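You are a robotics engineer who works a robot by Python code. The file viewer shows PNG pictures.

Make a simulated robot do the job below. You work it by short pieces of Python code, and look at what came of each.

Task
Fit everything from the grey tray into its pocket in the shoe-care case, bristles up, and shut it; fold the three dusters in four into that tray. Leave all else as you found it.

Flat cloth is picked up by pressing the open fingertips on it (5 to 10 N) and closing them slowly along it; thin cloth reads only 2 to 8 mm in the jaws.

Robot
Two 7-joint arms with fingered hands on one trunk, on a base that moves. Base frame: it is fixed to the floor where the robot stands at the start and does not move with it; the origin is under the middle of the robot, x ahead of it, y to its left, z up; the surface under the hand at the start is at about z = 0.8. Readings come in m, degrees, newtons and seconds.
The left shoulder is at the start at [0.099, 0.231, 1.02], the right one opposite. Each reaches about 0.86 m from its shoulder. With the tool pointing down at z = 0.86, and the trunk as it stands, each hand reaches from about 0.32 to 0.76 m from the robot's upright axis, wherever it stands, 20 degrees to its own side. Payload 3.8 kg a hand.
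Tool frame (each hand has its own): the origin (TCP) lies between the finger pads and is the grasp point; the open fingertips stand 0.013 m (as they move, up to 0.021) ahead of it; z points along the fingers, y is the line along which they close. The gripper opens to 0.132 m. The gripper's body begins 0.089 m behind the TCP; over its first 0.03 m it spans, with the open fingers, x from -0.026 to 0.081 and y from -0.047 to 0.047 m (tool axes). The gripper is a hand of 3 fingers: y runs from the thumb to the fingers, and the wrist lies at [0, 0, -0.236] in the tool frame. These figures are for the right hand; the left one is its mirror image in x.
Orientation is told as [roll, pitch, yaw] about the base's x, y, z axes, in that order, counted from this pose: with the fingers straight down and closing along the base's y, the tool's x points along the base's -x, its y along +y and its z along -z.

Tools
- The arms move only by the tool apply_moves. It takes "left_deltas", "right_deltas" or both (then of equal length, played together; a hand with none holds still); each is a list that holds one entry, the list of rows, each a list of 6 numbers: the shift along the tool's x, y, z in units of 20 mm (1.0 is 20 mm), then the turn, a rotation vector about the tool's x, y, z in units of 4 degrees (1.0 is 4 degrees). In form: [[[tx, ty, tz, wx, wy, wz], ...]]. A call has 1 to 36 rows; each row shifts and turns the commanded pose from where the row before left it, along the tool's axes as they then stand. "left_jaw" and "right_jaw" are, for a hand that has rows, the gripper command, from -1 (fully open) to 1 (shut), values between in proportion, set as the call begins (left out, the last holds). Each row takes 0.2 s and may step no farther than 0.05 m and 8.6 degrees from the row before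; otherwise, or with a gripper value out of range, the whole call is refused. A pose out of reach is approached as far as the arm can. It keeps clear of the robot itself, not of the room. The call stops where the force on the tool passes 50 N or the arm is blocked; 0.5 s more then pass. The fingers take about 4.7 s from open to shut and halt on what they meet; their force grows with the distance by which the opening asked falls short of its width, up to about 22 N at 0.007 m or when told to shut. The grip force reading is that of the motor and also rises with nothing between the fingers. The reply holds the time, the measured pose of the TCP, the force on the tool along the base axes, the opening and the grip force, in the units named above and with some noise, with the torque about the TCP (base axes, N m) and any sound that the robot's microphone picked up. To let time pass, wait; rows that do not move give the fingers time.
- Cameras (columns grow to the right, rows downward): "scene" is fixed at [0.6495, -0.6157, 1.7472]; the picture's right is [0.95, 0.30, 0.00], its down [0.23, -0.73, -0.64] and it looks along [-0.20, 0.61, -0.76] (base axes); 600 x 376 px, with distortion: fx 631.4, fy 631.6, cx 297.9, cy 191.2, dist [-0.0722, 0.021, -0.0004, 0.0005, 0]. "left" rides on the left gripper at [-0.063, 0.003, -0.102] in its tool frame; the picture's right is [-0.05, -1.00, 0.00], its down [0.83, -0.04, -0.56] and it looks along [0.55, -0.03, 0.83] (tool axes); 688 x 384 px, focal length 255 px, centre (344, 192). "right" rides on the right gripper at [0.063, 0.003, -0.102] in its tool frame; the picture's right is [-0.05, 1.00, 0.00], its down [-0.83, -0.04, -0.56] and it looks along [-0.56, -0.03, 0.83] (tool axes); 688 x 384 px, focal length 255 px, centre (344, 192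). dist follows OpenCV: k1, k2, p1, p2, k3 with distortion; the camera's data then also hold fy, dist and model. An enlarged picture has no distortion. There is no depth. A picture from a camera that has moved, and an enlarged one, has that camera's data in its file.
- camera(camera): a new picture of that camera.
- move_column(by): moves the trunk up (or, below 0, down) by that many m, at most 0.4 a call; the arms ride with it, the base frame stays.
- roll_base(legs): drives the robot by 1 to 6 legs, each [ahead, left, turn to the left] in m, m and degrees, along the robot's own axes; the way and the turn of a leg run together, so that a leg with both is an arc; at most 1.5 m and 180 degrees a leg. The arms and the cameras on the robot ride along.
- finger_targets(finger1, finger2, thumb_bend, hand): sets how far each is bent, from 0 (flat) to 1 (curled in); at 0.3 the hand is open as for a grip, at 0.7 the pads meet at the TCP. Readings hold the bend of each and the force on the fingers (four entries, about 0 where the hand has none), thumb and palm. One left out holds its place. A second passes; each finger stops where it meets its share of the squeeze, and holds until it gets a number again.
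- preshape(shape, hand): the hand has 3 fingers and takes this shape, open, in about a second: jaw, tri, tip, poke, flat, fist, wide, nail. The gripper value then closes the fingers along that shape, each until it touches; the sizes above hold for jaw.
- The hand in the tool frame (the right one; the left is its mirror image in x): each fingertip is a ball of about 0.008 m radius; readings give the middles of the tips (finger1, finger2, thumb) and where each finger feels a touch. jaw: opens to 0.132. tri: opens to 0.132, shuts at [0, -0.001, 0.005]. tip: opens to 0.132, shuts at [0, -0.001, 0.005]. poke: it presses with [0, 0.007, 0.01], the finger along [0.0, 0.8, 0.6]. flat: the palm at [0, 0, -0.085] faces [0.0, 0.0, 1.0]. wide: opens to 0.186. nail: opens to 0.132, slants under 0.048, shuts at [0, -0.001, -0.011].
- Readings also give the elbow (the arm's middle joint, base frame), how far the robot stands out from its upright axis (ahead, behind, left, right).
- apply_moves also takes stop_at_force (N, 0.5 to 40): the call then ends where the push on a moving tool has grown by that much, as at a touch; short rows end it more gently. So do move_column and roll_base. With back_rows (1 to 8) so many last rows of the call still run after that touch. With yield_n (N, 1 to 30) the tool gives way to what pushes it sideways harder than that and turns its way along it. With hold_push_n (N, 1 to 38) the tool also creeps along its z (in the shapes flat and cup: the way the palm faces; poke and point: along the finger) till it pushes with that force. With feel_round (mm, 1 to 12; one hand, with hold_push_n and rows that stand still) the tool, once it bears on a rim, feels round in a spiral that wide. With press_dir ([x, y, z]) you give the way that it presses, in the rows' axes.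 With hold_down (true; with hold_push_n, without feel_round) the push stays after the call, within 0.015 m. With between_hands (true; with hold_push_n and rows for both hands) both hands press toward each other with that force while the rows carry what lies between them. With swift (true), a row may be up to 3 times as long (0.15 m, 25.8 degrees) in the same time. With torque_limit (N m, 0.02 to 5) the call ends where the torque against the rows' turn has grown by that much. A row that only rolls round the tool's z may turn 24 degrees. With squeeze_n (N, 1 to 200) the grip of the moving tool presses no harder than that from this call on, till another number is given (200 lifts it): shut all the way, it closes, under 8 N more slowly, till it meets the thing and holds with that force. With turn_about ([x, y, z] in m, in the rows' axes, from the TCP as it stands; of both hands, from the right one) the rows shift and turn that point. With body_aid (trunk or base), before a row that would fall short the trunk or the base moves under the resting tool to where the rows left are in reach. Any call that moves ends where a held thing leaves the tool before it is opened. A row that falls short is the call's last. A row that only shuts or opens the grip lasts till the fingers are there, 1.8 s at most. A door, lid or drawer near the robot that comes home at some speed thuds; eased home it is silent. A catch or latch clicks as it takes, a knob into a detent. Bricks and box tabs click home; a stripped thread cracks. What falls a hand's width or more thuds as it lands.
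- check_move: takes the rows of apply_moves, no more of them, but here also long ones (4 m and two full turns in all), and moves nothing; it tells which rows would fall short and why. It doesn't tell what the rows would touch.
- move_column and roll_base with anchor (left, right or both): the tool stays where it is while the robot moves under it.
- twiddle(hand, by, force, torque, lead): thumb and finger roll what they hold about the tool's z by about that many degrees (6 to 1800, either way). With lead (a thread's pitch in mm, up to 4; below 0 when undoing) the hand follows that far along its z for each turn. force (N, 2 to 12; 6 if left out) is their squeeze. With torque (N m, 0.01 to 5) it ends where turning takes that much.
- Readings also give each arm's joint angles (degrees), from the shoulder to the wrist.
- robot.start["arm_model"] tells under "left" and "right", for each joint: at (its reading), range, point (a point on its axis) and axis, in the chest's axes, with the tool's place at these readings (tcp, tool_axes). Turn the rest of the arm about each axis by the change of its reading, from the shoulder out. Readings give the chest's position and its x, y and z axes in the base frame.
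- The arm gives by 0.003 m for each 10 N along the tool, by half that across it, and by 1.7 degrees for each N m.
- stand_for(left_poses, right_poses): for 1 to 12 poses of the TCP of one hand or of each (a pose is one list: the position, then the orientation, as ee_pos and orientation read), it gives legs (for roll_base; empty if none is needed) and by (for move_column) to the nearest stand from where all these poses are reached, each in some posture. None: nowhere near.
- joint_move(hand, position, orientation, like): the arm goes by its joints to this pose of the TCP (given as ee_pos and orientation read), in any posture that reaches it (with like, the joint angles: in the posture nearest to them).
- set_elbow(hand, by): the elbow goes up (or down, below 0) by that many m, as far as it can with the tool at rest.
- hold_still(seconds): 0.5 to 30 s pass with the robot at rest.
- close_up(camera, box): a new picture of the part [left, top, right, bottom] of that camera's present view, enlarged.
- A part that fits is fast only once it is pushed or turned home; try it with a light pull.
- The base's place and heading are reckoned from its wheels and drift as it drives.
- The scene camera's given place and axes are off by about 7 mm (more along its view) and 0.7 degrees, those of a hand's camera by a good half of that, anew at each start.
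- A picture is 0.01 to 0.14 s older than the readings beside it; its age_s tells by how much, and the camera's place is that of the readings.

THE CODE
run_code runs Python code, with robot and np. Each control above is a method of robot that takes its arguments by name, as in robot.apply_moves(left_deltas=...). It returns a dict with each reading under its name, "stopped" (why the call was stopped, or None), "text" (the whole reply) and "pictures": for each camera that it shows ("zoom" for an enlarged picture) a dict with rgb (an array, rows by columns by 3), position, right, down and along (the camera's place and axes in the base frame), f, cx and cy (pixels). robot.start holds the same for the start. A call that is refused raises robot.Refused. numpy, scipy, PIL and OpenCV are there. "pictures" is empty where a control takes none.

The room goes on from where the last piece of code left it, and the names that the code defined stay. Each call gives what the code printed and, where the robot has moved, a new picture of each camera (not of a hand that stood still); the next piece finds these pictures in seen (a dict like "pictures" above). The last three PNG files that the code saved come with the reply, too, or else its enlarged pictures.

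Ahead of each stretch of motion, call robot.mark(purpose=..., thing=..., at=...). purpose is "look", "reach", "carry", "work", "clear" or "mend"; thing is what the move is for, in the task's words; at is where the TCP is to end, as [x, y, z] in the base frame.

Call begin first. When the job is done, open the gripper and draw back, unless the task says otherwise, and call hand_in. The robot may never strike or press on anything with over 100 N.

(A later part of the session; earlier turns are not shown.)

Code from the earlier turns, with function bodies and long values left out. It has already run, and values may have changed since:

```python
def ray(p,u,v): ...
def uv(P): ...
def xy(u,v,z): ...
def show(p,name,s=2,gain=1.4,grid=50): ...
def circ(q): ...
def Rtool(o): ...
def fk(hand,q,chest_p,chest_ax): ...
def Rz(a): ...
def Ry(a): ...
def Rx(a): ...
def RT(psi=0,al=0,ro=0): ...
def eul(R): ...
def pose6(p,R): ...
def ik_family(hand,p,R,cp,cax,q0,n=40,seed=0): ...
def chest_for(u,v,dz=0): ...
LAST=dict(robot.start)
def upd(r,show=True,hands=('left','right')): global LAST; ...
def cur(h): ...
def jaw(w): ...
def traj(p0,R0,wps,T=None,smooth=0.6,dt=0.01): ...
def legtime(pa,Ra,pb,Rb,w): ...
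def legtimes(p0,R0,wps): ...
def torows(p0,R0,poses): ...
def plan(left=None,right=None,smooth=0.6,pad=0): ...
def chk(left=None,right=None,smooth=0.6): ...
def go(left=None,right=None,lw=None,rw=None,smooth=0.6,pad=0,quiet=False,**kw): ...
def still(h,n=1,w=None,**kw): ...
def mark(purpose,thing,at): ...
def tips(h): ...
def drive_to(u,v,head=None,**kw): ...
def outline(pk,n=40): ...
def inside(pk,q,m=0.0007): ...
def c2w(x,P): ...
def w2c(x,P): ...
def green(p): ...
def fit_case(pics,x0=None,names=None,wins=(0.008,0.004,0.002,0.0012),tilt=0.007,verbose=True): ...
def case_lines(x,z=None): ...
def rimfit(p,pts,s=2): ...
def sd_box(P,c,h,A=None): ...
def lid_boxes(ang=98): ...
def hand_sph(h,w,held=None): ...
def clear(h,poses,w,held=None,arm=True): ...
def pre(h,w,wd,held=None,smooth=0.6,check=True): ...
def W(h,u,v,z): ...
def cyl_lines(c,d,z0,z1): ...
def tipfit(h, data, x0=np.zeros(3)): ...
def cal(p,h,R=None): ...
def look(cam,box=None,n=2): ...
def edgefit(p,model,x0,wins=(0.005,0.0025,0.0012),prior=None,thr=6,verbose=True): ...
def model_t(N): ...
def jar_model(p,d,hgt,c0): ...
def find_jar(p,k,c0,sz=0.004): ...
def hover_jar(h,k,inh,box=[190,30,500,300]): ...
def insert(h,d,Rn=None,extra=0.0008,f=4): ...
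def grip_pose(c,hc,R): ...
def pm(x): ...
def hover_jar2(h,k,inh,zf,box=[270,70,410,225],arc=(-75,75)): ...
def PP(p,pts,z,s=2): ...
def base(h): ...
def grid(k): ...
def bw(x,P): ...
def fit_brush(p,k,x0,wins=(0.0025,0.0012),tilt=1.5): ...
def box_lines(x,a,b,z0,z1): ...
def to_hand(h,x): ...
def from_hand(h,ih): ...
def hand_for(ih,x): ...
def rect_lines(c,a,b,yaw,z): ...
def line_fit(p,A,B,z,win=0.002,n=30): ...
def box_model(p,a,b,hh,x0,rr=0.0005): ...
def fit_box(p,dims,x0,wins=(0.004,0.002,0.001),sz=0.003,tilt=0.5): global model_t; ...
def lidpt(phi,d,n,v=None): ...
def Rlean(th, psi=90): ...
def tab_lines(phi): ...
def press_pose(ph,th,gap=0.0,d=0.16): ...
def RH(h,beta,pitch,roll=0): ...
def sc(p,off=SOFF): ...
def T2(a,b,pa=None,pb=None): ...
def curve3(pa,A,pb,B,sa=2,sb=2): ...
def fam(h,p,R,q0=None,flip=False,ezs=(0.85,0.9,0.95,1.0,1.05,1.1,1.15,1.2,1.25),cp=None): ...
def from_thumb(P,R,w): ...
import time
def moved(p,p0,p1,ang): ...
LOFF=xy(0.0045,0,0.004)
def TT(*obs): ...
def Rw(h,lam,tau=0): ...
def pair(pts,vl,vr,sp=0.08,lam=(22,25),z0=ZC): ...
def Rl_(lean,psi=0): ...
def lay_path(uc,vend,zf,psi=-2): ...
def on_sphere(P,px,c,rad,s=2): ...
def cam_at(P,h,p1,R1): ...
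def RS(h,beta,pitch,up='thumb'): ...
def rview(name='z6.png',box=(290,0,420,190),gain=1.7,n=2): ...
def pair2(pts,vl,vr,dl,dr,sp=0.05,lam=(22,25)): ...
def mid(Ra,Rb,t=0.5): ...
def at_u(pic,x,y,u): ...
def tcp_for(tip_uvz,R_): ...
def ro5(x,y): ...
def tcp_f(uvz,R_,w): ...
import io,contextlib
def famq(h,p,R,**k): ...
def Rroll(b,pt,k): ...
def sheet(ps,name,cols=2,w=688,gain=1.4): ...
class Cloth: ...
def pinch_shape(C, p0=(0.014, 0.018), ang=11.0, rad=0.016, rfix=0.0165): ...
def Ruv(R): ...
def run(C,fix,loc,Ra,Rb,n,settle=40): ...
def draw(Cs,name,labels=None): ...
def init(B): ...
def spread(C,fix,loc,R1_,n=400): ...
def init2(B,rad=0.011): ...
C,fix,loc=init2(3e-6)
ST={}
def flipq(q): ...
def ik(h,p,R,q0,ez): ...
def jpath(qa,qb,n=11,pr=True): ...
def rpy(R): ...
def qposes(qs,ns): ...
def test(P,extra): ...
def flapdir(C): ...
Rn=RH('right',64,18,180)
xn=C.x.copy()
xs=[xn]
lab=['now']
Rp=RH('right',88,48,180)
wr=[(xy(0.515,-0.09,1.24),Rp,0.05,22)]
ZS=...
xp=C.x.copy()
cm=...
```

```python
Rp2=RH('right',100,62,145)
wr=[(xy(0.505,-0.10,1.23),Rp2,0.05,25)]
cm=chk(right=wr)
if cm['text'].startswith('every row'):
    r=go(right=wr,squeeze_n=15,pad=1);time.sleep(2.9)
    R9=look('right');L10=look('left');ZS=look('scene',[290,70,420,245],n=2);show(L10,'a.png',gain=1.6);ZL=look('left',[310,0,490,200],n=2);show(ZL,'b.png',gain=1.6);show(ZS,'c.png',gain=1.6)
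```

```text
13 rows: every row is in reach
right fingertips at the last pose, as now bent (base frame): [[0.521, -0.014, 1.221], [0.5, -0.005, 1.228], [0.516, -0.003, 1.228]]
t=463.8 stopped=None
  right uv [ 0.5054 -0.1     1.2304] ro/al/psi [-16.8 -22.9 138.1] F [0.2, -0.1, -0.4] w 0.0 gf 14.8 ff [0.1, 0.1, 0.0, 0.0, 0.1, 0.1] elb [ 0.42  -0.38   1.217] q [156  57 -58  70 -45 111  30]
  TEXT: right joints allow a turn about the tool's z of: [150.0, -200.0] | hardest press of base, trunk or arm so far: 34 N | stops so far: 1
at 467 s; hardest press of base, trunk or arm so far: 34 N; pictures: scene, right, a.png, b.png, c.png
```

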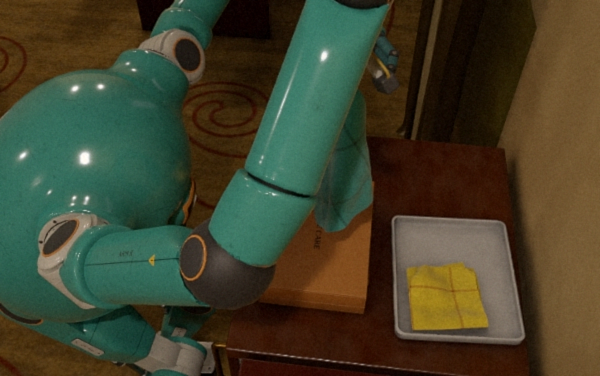

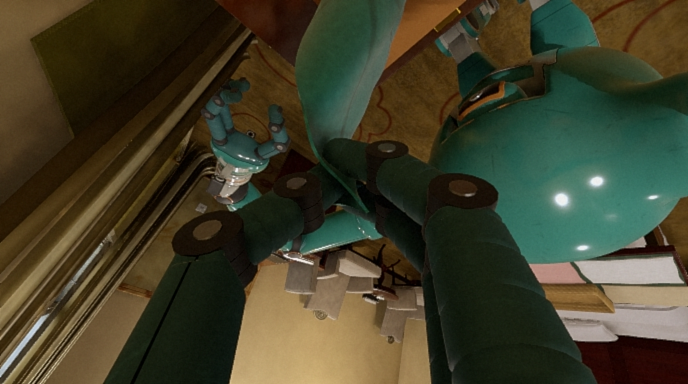

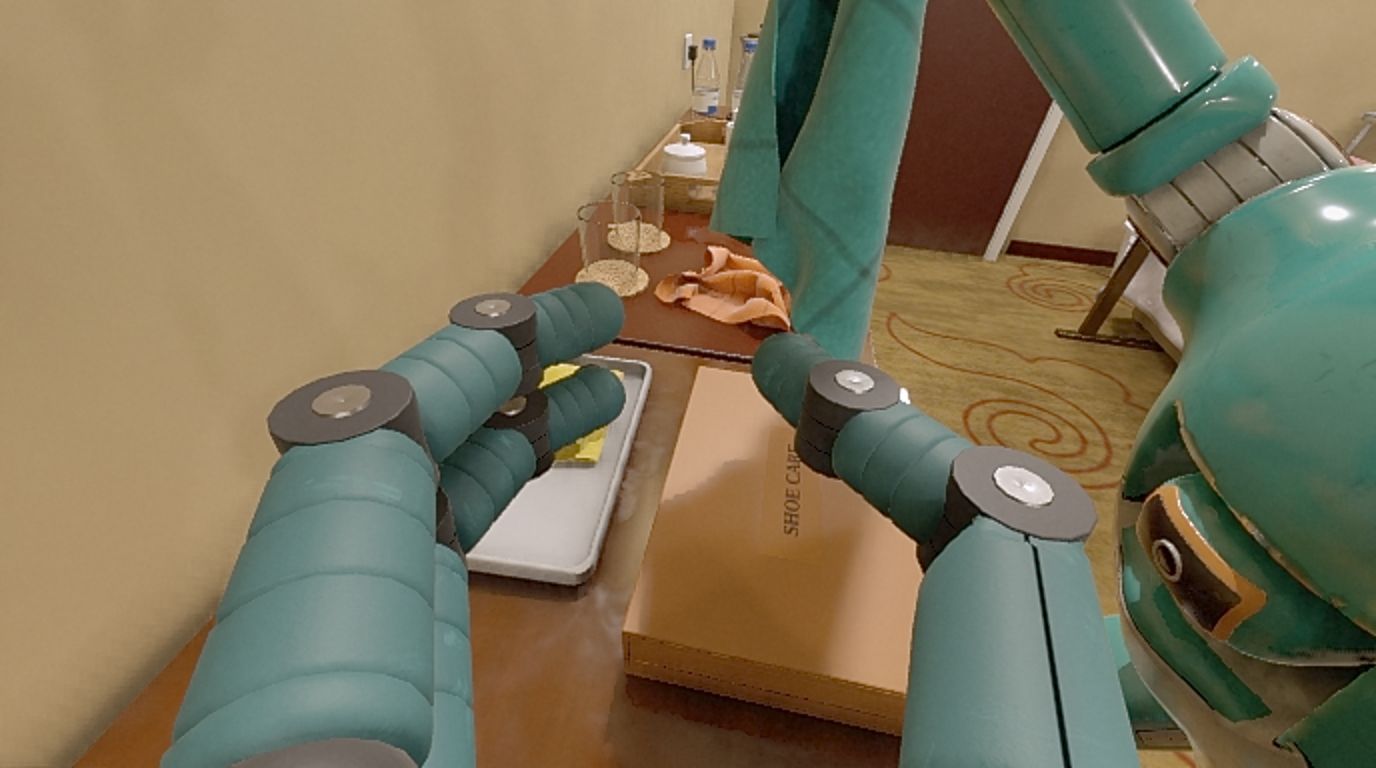

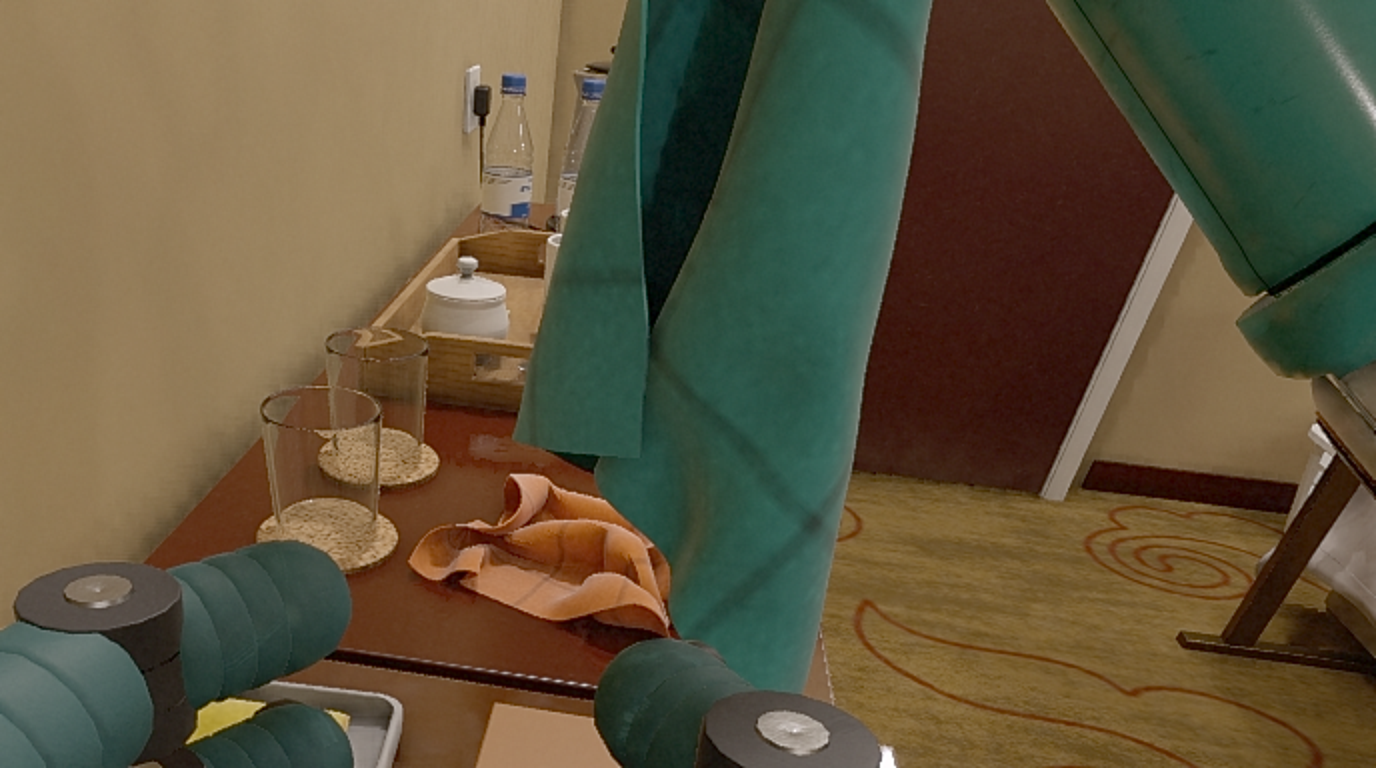

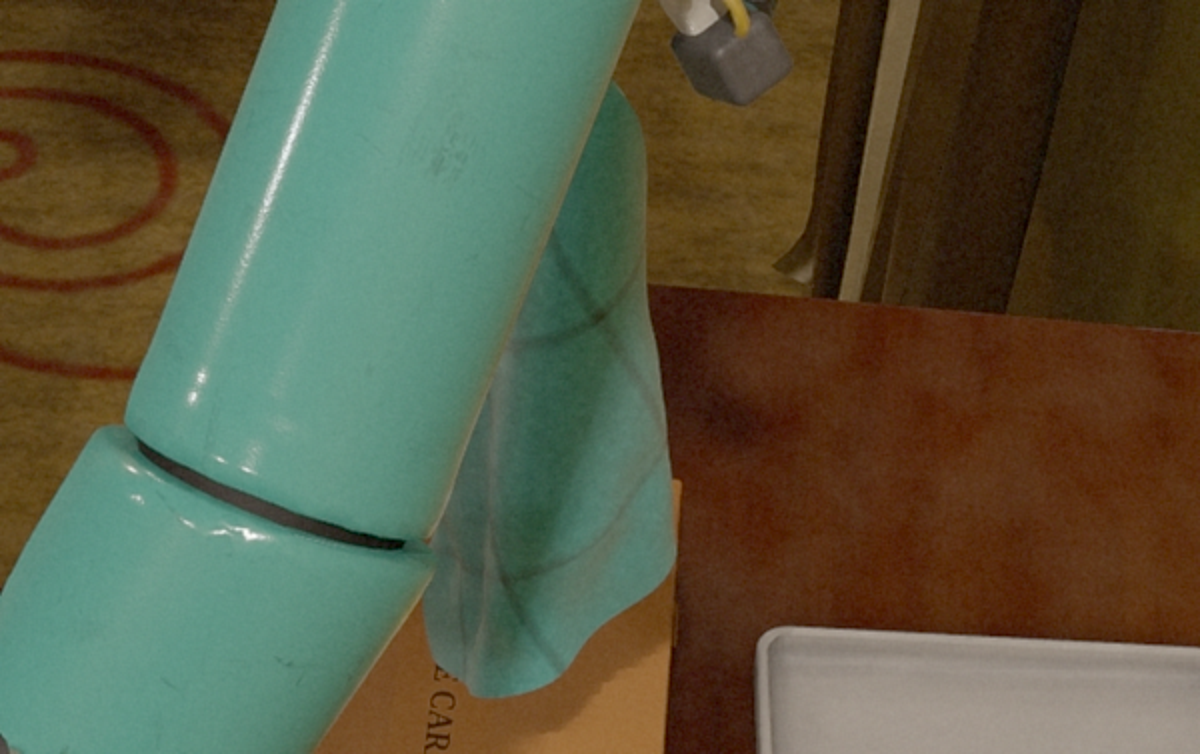

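```python
pr,Rr=cur('right');c0=pr+LOFF
o,d=ray(ZL,320,228)
for t in np.arange(0.24,0.34,0.01): print(round(t,2),np.round(uv(o+t*d),3),round(np.linalg.norm(o+t*d-c0),3))
ZLa=ZL;L10a=L10
```

```text
0.24 [ 0.533 -0.032  1.052] 0.196
0.25 [ 0.533 -0.041  1.049] 0.196
0.26 [ 0.533 -0.051  1.045] 0.197
0.27 [ 0.533 -0.06   1.041] 0.199
0.28 [ 0.533 -0.069  1.037] 0.201
0.29 [ 0.533 -0.078  1.034] 0.203
0.3 [ 0.533 -0.088  1.03 ] 0.206
0.31 [ 0.533 -0.097  1.026] 0.209
0.32 [ 0.532 -0.106  1.023] 0.213
0.33 [ 0.532 -0.115  1.019] 0.217
0.34 [ 0.532 -0.125  1.015] 0.222
at 467 s; hardest press of base, trunk or arm so far: 34 N; pictures: none, as the robot has not moved
```

```python
RLp=RH('left',-77,3)
wl=[(xy(0.517,0.005,1.055),RLp,0.07,25)]
cm=chk(left=wl)
if cm['text'].startswith('every row'):
    mark('reach','teal duster',xy(0.535,-0.095,1.055))
    r=go(left=wl,lw=0.024)
    L11=look('left');show(L11,'a.png',gain=1.6);ZLb=look('left',[240,30,440,260],n=2);show(ZLb,'b.png',gain=1.7)
```

```text
11 rows: every row is in reach
left fingertips at the last pose, as now bent (base frame): [[0.531, 0.102, 1.067], [0.53, 0.103, 1.043], [0.487, 0.085, 1.055]]
t=469.3 stopped=None
  left uv [0.5169 0.0056 1.055 ] ro/al/psi [ -0.9 -86.9 -76. ] F [-1.7, 0.7, -0.2] w 0.0234 gf 0.2 ff [0.0, 0.0, 0.0, 0.0, 0.1, 0.0] elb [0.309 0.489 1.035] q [  81   94  -33  135  -20   15 -147]
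  TEXT: left joints allow a turn about the tool's z of: [70.0, -360.0] | hardest press of base, trunk or arm so far: 34 N | stops so far: 1
at 470 s; hardest press of base, trunk or arm so far: 34 N; pictures: scene, left, a.png, b.png
```

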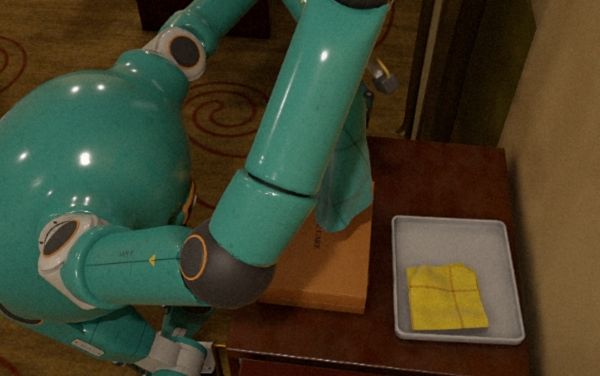

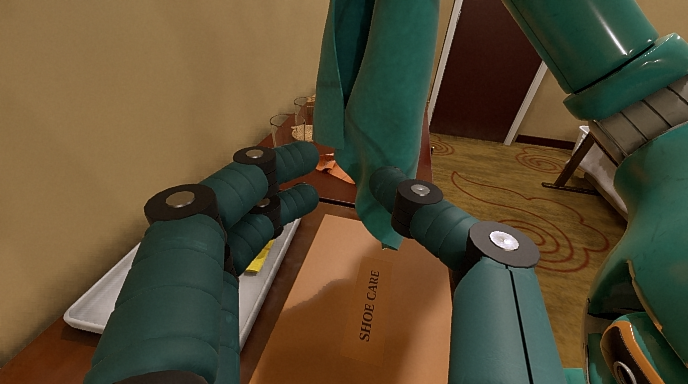

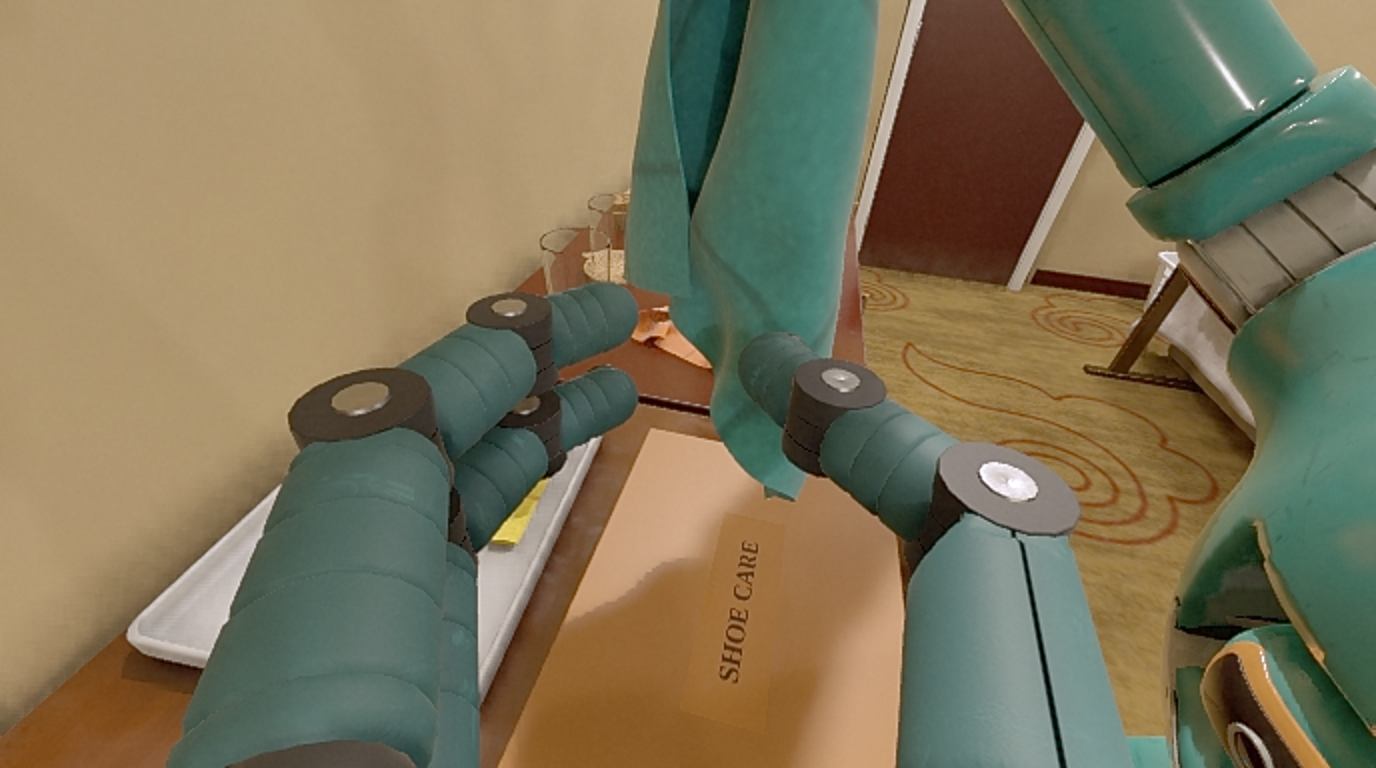

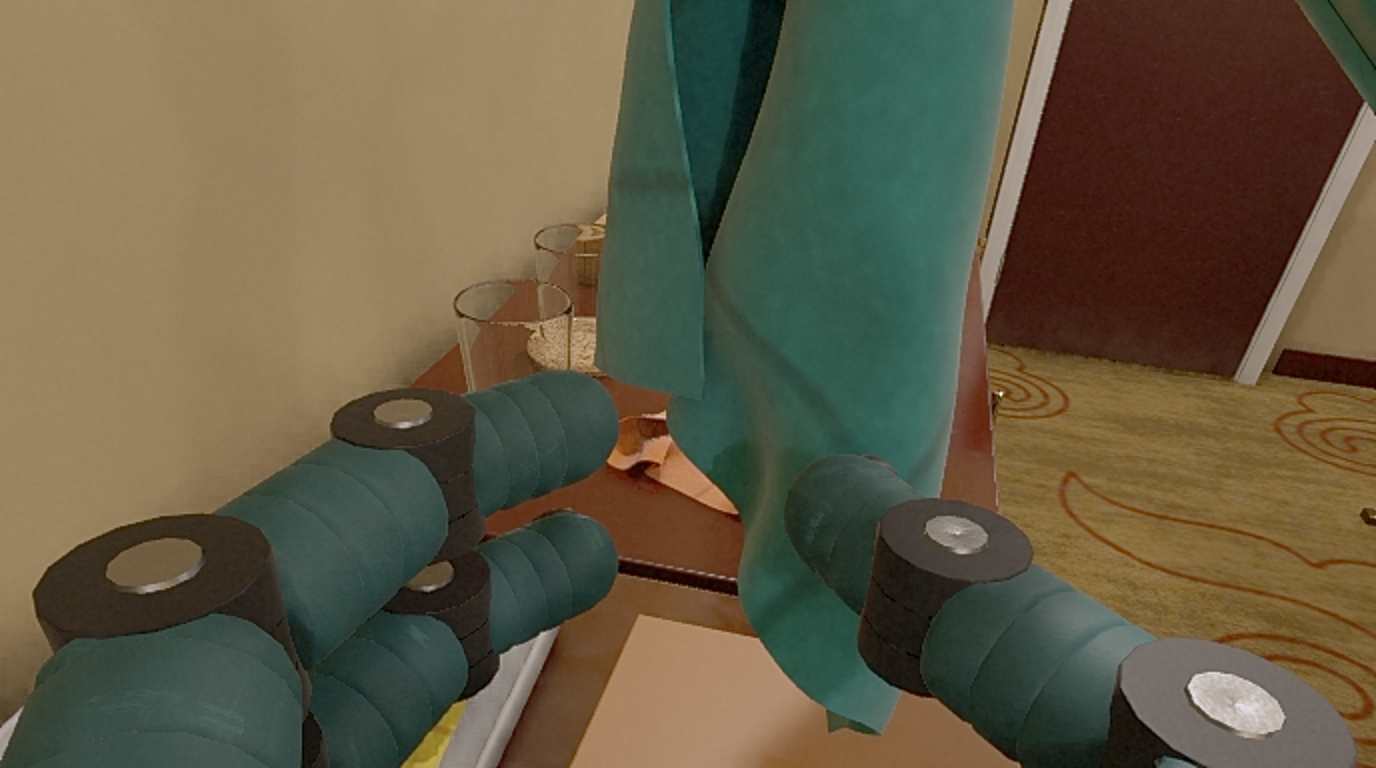

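```python
p,R=cur('left')
print('corner',TT((ZLa,640,456),(ZLb,703,398)))
print('stripe end',TT((ZLa,643,276),(ZLb,689,182)))
print('flap side',TT((ZLa,514,440),(ZLb,596,365)))
print('H stripe at flap',TT((ZLa,655,352),(ZLb,708,287)))
print('H lobe bottom',TT((ZLa,595,470),(ZLb,668,410)))
print('H cross',TT((ZLa,815,520),(ZLb,880,480)))
print(curve3(ZLa,[(645,0),(638,130),(643,276),(648,340),(640,456)],ZLb,[(668,0),(678,100),(689,182),(704,270),(703,398)]))
print(curve3(ZLa,[(765,0),(742,90),(715,190),(680,270),(652,325)],ZLb,[(785,0),(765,90),(735,180),(706,262)]))
```

```text
corner (array([ 0.5327, -0.0689,  1.0374]), [0.0002, 0.0002], array([ 0.0135, -0.0014,  0.077 ]))
stripe end (array([ 0.5391, -0.0741,  1.0811]), [0.0002, 0.0002], array([-0.0305,  0.0036,  0.0811]))
flap side (array([ 0.5726, -0.1113,  1.0203]), [0.0004, 0.0004], array([0.0278, 0.0278, 0.1281]))
H stripe at flap (array([ 0.5329, -0.0667,  1.0644]), [0.0012, 0.0012], array([-0.0134, -0.0008,  0.0734]))
H lobe bottom (array([ 0.5446, -0.084 ,  1.0251]), [0.0006, 0.0006], array([0.0248, 0.0067, 0.095 ]))
H cross (array([ 0.4913, -0.0362,  1.0419]), [0.002, 0.002], array([ 0.0112, -0.0344,  0.0355]))
[[ 0.5451 -0.077   1.1108  0.0001  1.03  ]
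 [ 0.5418 -0.0738  1.0952  0.0002  1.57  ]
 [ 0.5391 -0.0738  1.0809  0.0001  2.03  ]
 [ 0.5353 -0.0747  1.0638  0.0002  3.08  ]
 [ 0.5327 -0.0689  1.0374  0.0004  4.    ]]
[[ 0.5242 -0.0787  1.112   0.0002  1.45  ]
 [ 0.5262 -0.0777  1.0978  0.0001  2.17  ]
 [ 0.5308 -0.0786  1.0812  0.      3.1   ]
 [ 0.5344 -0.0698  1.0692  0.0041  4.    ]]
at 470 s; hardest press of base, trunk or arm so far: 34 N; pictures: none, as the robot has not moved
```

```python
RLq=RH('left',-80,4)
wl=[(xy(0.546,-0.035,1.106),RLq,0.07),(xy(0.556,-0.086,1.106),RLq,0.04),(xy(0.548,-0.083,1.053),RLq,0.035)]
cm=chk(left=wl)
if cm['text'].startswith('every row'):
    r=go(left=wl[:2],smooth=0.4)
    L11=look('left');show(L11,'a.png',gain=1.7)
```

```text
23 rows: every row is in reach
left fingertips at the last pose, as now bent (base frame): [[0.574, 0.018, 1.065], [0.574, 0.02, 1.041], [0.535, 0.006, 1.053]]
t=472.9 stopped=None
  left uv [ 0.5555 -0.0871  1.1063] ro/al/psi [  1.  -86.2 -81.1] F [-1.4, 0.6, 0.0] w 0.0234 gf 0.0 ff [0.0, 0.0, 0.1, 0.1, 0.1, 0.0] elb [0.404 0.42  1.077] q [ 120   78  -64  122  -41   13 -121]
  TEXT: left joints allow a turn about the tool's z of: [80.0, -360.0] | hardest press of base, trunk or arm so far: 34 N | stops so far: 1
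at 473 s; hardest press of base, trunk or arm so far: 34 N; pictures: scene, left, a.png
```

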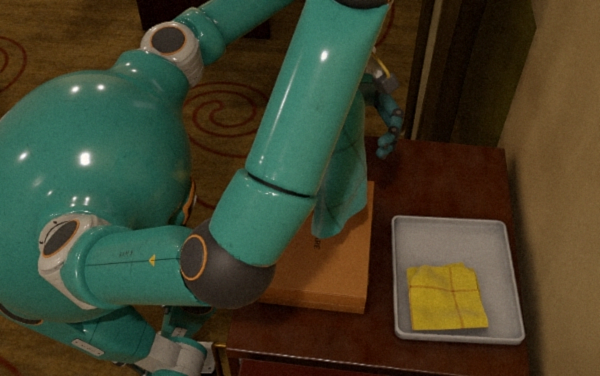

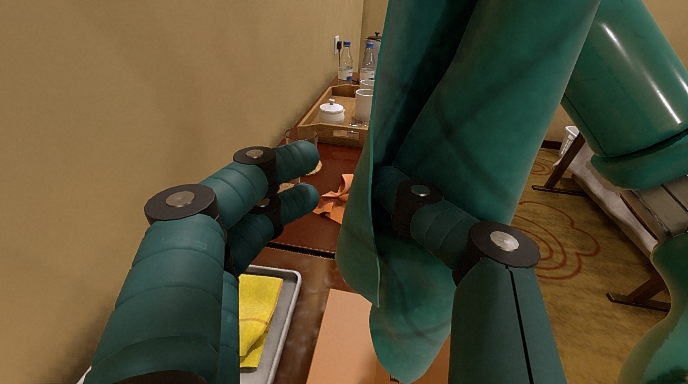

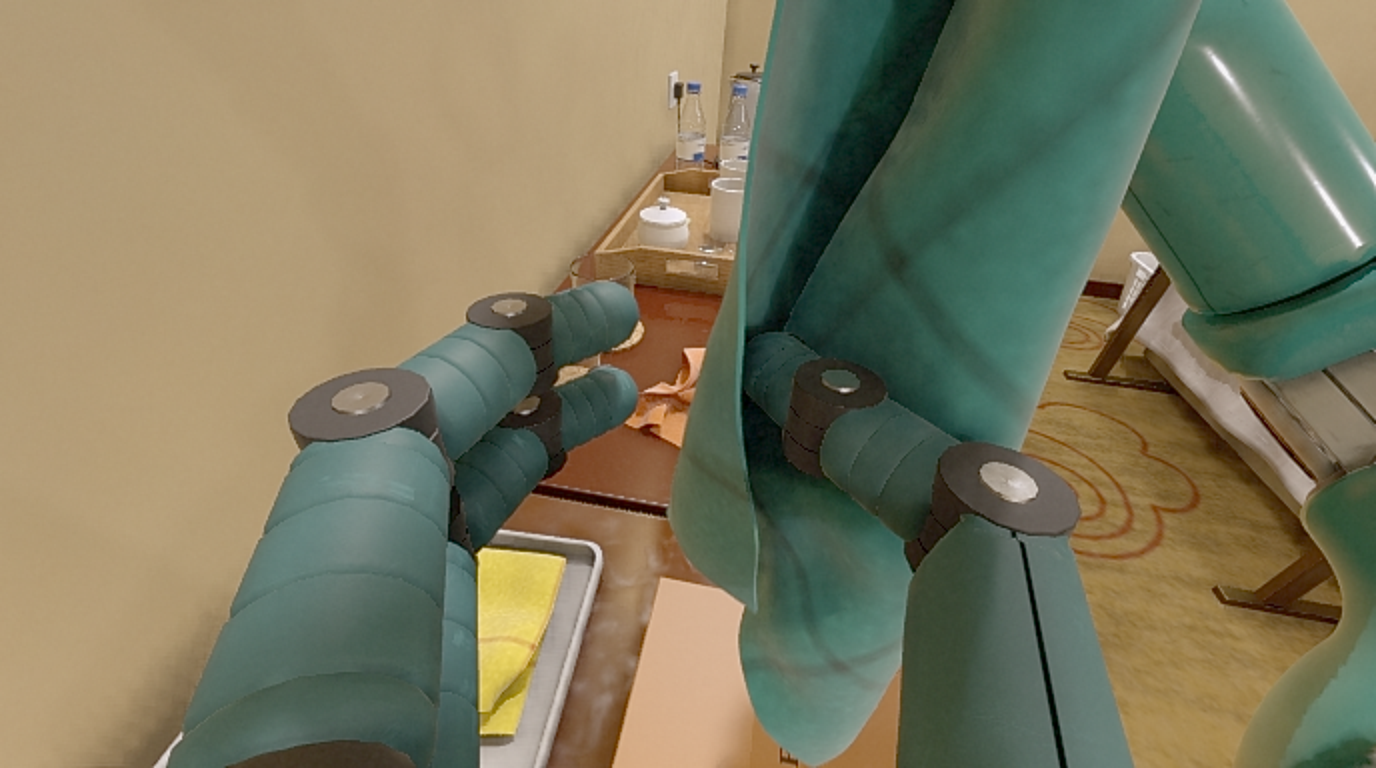

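```python
L11a=L11
r=go(left=[(xy(0.550,-0.091,1.055),RLq,0.035)],smooth=0.4)
time.sleep(0.5);L11=look('left');show(L11,'a.png',gain=1.7);ZLc_=look('left',[290,60,470,260],n=2);show(ZLc_,'b.png',gain=1.8)
```

```text
t=475.9 stopped=None
  left uv [ 0.5498 -0.0902  1.0551] ro/al/psi [  1.3 -86.2 -81.4] F [-1.5, 0.4, 0.2] w 0.0234 gf 0.0 ff [0.0, 0.0, 0.0, 0.0, 0.0, 0.1] elb [0.408 0.422 1.052] q [ 113   77  -65  126  -45    8 -124]
  TEXT: left joints allow a turn about the tool's z of: [80.0, -360.0] | hardest press of base, trunk or arm so far: 34 N | stops so far: 1
at 477 s; hardest press of base, trunk or arm so far: 34 N; pictures: scene, left, a.png, b.png
```

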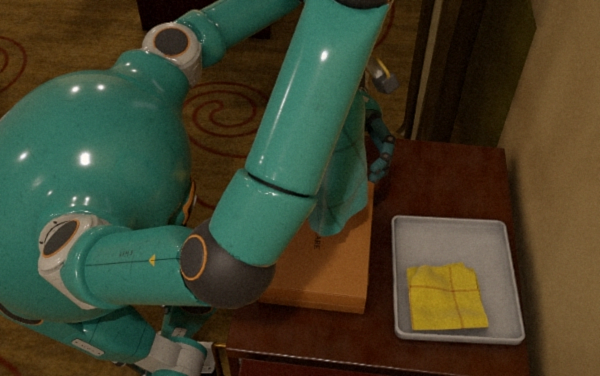

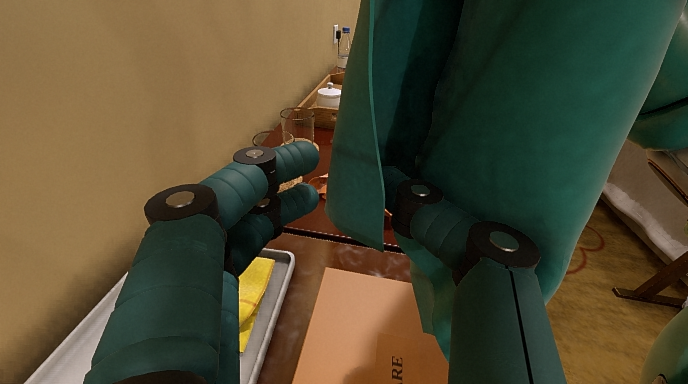

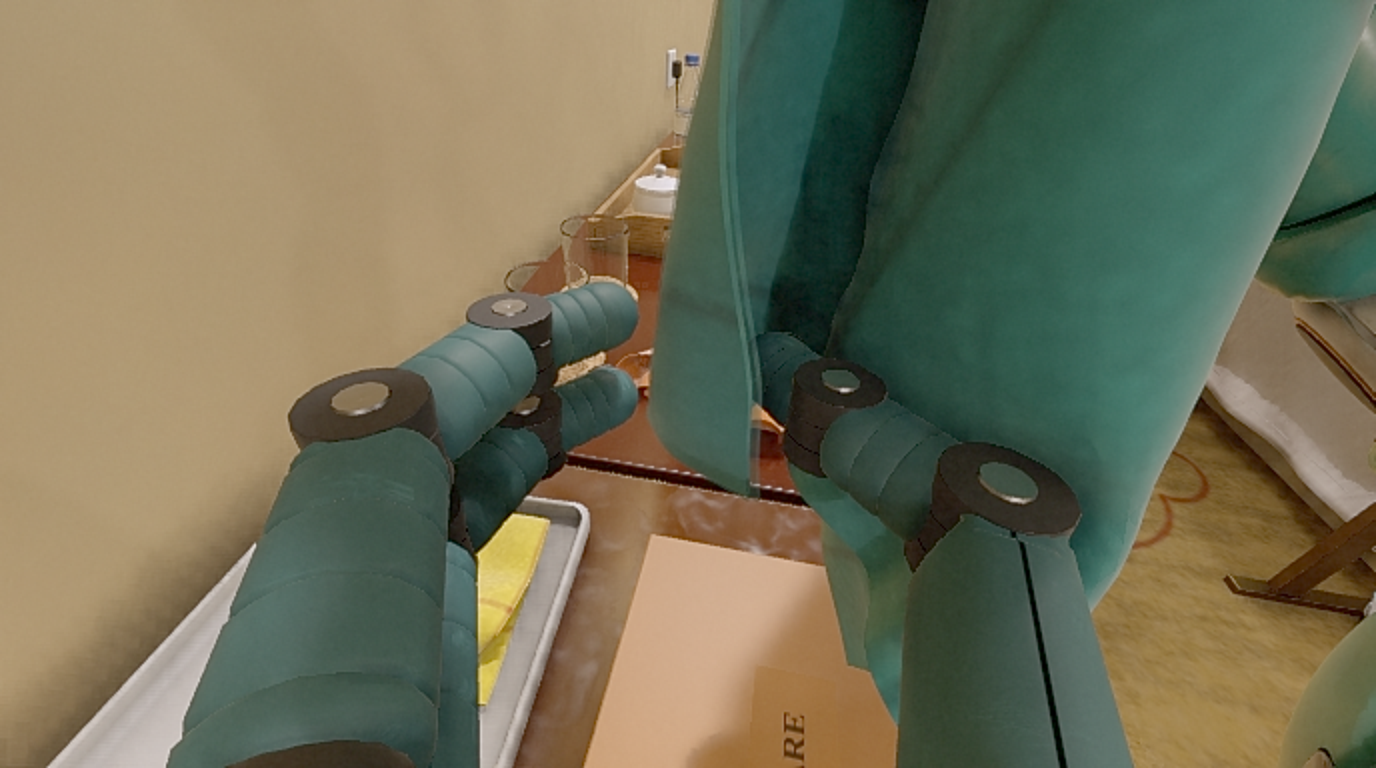

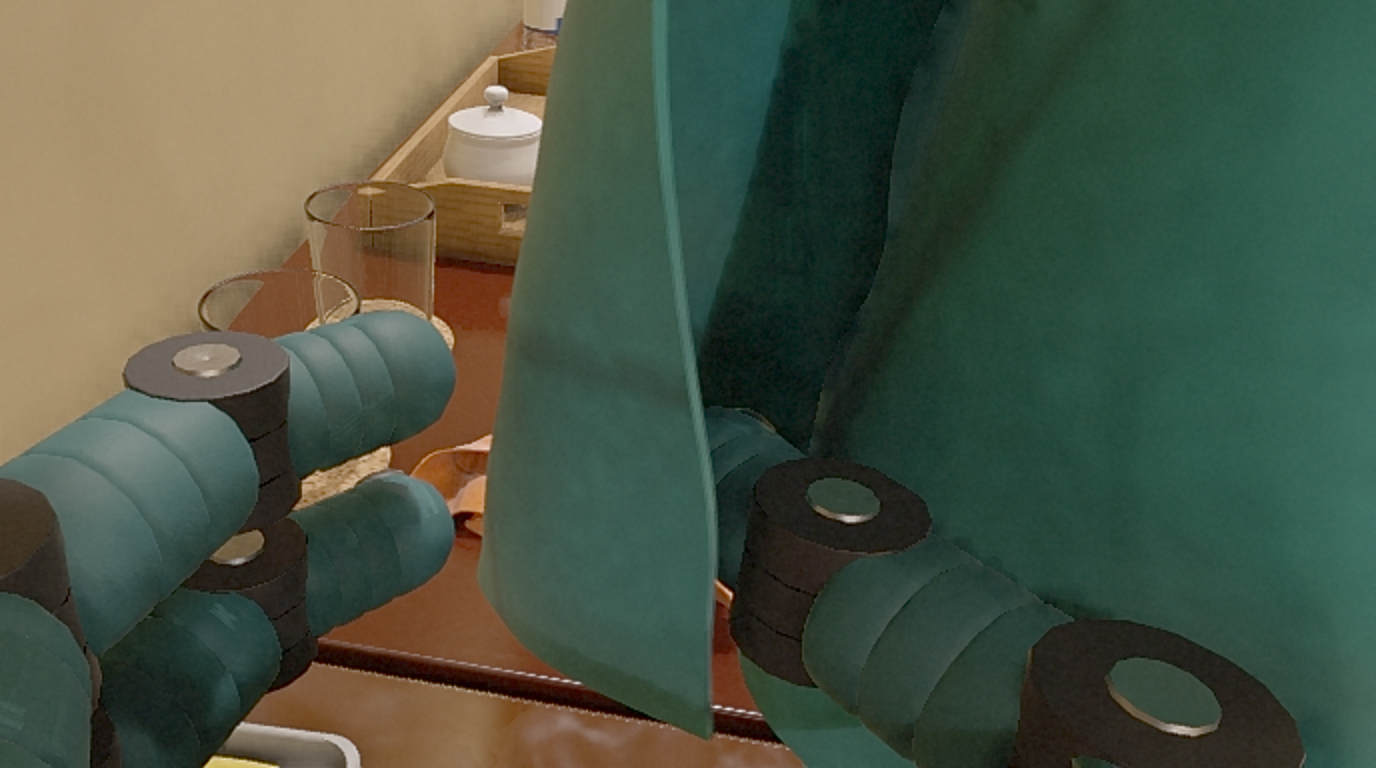

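```python
p,R=cur('left')
def tool_ray(pic,x,y): o,d=ray(pic,x/2,y/2);return R.T@(o-p),R.T@d
for zc in (-0.03,-0.025,-0.02,-0.015,-0.01,-0.005):
    o,d=tool_ray(ZLc_,712,738);c=o+d*(zc-o[2])/d[2]
    o,d=tool_ray(ZLc_,697,402);s_=o+d*(zc+0.002-o[2])/d[2]
    print(zc,np.round(c,4),np.round(s_,4),round(np.linalg.norm(c-s_),4),np.round(uv(p+R@c),4))
print(TT((L11a,757,612),(ZLc_,712,738)))
```

```text
-0.03 [ 0.0071 -0.0166 -0.03  ] [-0.029  -0.0104 -0.028 ] 0.0366 [ 0.5283 -0.0631  1.05  ]
-0.025 [ 0.0124 -0.018  -0.025 ] [-0.0264 -0.0114 -0.023 ] 0.0394 [ 0.5277 -0.068   1.0444]
-0.02 [ 0.0177 -0.0195 -0.02  ] [-0.0238 -0.0124 -0.018 ] 0.0422 [ 0.527  -0.0728  1.0387]
-0.015 [ 0.023 -0.021 -0.015] [-0.0213 -0.0133 -0.013 ] 0.0449 [ 0.5264 -0.0776  1.0331]
-0.01 [ 0.0283 -0.0224 -0.01  ] [-0.0187 -0.0143 -0.008 ] 0.0477 [ 0.5257 -0.0824  1.0275]
-0.005 [ 0.0336 -0.0239 -0.005 ] [-0.0161 -0.0153 -0.003 ] 0.0505 [ 0.5251 -0.0872  1.0218]
(array([ 0.5281, -0.074 ,  1.0373]), [0.0013, 0.0013], array([ 0.019 , -0.0186, -0.0185]))
at 477 s; hardest press of base, trunk or arm so far: 34 N; pictures: none, as the robot has not moved
```

```python
r=go(left=[(p+R@np.array([0.0,-0.005,-0.003]),RLq,0.008)],lw=0,smooth=0.2,pad=4,squeeze_n=13)
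print(LAST['left_fingertips'])
L11=look('left');show(L11,'a.png',gain=1.7)
```

```text
t=482.1 stopped=None
  left uv [ 0.5444 -0.0886  1.0559] ro/al/psi [  1.3 -85.6 -81.4] F [-1.1, 0.6, 0.2] w 0.0 gf 12.8 ff [0.1, 0.0, 0.1, 0.1, 0.0, 0.0] elb [0.404 0.425 1.058] q [ 114   78  -66  127  -45    8 -123]
  TEXT: left joints allow a turn about the tool's z of: [80.0, -360.0] | hardest press of base, trunk or arm so far: 34 N | stops so far: 1
[[-0.0116, 0.0041, 0.0053], [0.0127, 0.0045, 0.0067], [0.0, -0.0062, 0.0044]]
at 482 s; hardest press of base, trunk or arm so far: 34 N; pictures: scene, left, a.png
```

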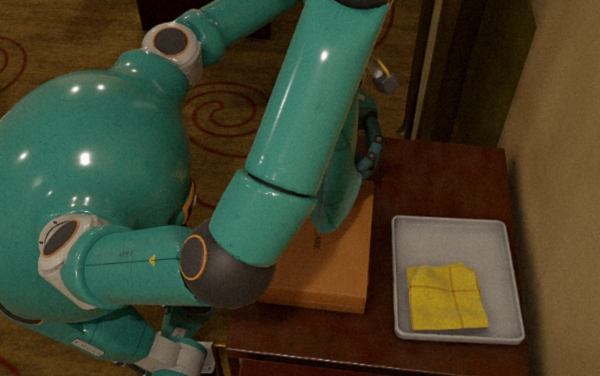

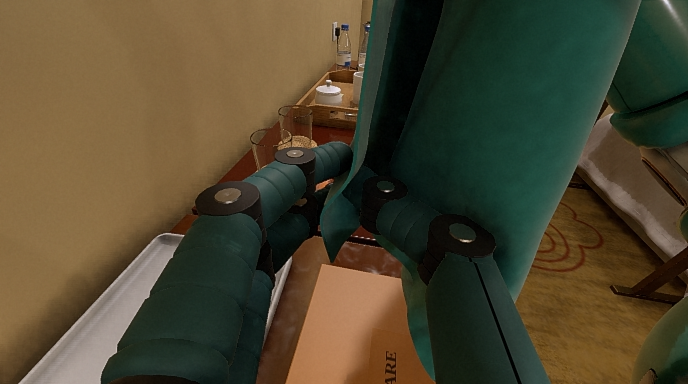

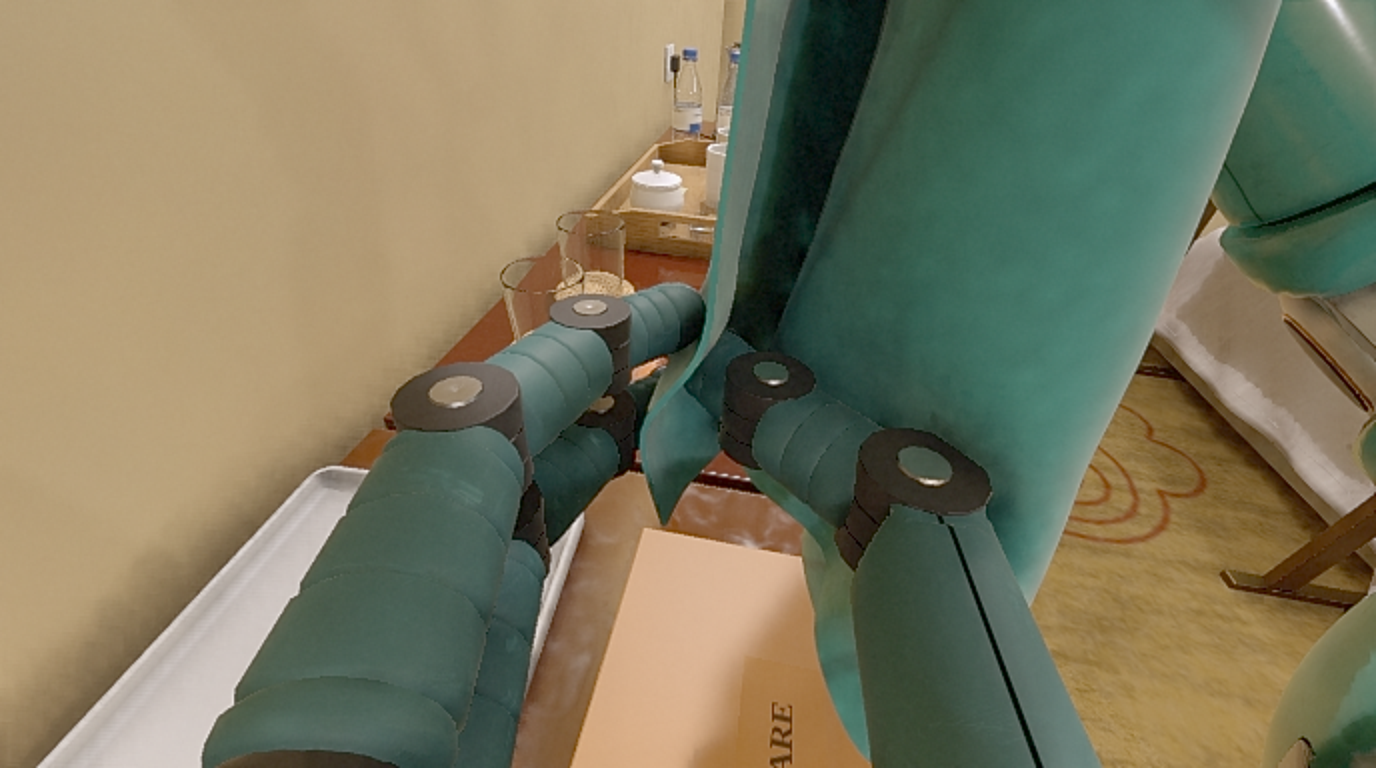

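```python
pl,Rl=cur('left');pr,Rr=cur('right')
RLs=Rw('left',22);RRs=Rw('right',25)
wl=[(xy(0.556,-0.015,1.075),mid(Rl,RLs,0.45),0.08,30),(xy(0.5725,0.060,1.124),RLs,0.08,30)]
wr=[(xy(0.535,-0.118,1.19),RH('right',95,62,72),0.08,34),(xy(0.568,-0.125,1.12),RRs,0.08,34)]
B,P,rows=plan(wl,wr);print([round(float(np.linalg.norm(a[0]-b[0]-LOFF)),3) for a,b in zip(P['left'],P['right'])])
cm=chk(left=wl,right=wr)
if cm['text'].startswith('every row'):
    mark('work','teal duster',wr[-1][0])
    r=go(left=wl,right=wr,pad=1);time.sleep(2)
    L11=look('left');R9=look('right');S=look('scene');show(L11,'a.png',gain=1.6);show(R9,'b.png',gain=1.6);show(S,'c.png',gain=1.6)
```

```text
[0.182, 0.179, 0.174, 0.17, 0.166, 0.163, 0.16, 0.158, 0.157, 0.157, 0.157, 0.156, 0.154, 0.153, 0.153, 0.155, 0.157, 0.162, 0.167, 0.173, 0.18, 0.185, 0.185]
23 rows: every row is in reach
left fingertips at the last pose, as now bent (base frame): [[0.558, 0.151, 1.122], [0.554, 0.172, 1.113], [0.546, 0.16, 1.119]]
right fingertips at the last pose, as now bent (base frame): [[0.582, -0.008, 1.122], [0.591, -0.028, 1.111], [0.579, -0.019, 1.117]]
t=490.3 stopped=None
  left uv [0.5718 0.0607 1.1238] ro/al/psi [ -0.3 -22.  -89.9] F [-0.3, 0.5, -0.7] w 0.0 gf 12.8 ff [0.1, 0.0, 0.1, 0.0, 0.1, 0.0] elb [0.408 0.347 1.192] q [ 152   67  -76   82  -48   99 -120]
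  right uv [ 0.5677 -0.1248  1.1204] ro/al/psi [  0.1  25.1 -90.1] F [-0.1, 0.0, -0.2] w 0.0 gf 15.0 ff [0.0, 0.0, 0.0, 0.0, 0.0, 0.0] elb [ 0.453 -0.417  1.136] q [ 135   61  -47   85  -60  106 -109]
  TEXT: left joints allow a turn about the tool's z of: [60.0, -300.0] | right joints allow a turn about the tool's z of: [300.0, -60.0] | hardest press of base, trunk or arm so far: 34 N | stops so far: 1
at 493 s; hardest press of base, trunk or arm so far: 34 N; pictures: scene, right, left, a.png, b.png, c.png
```

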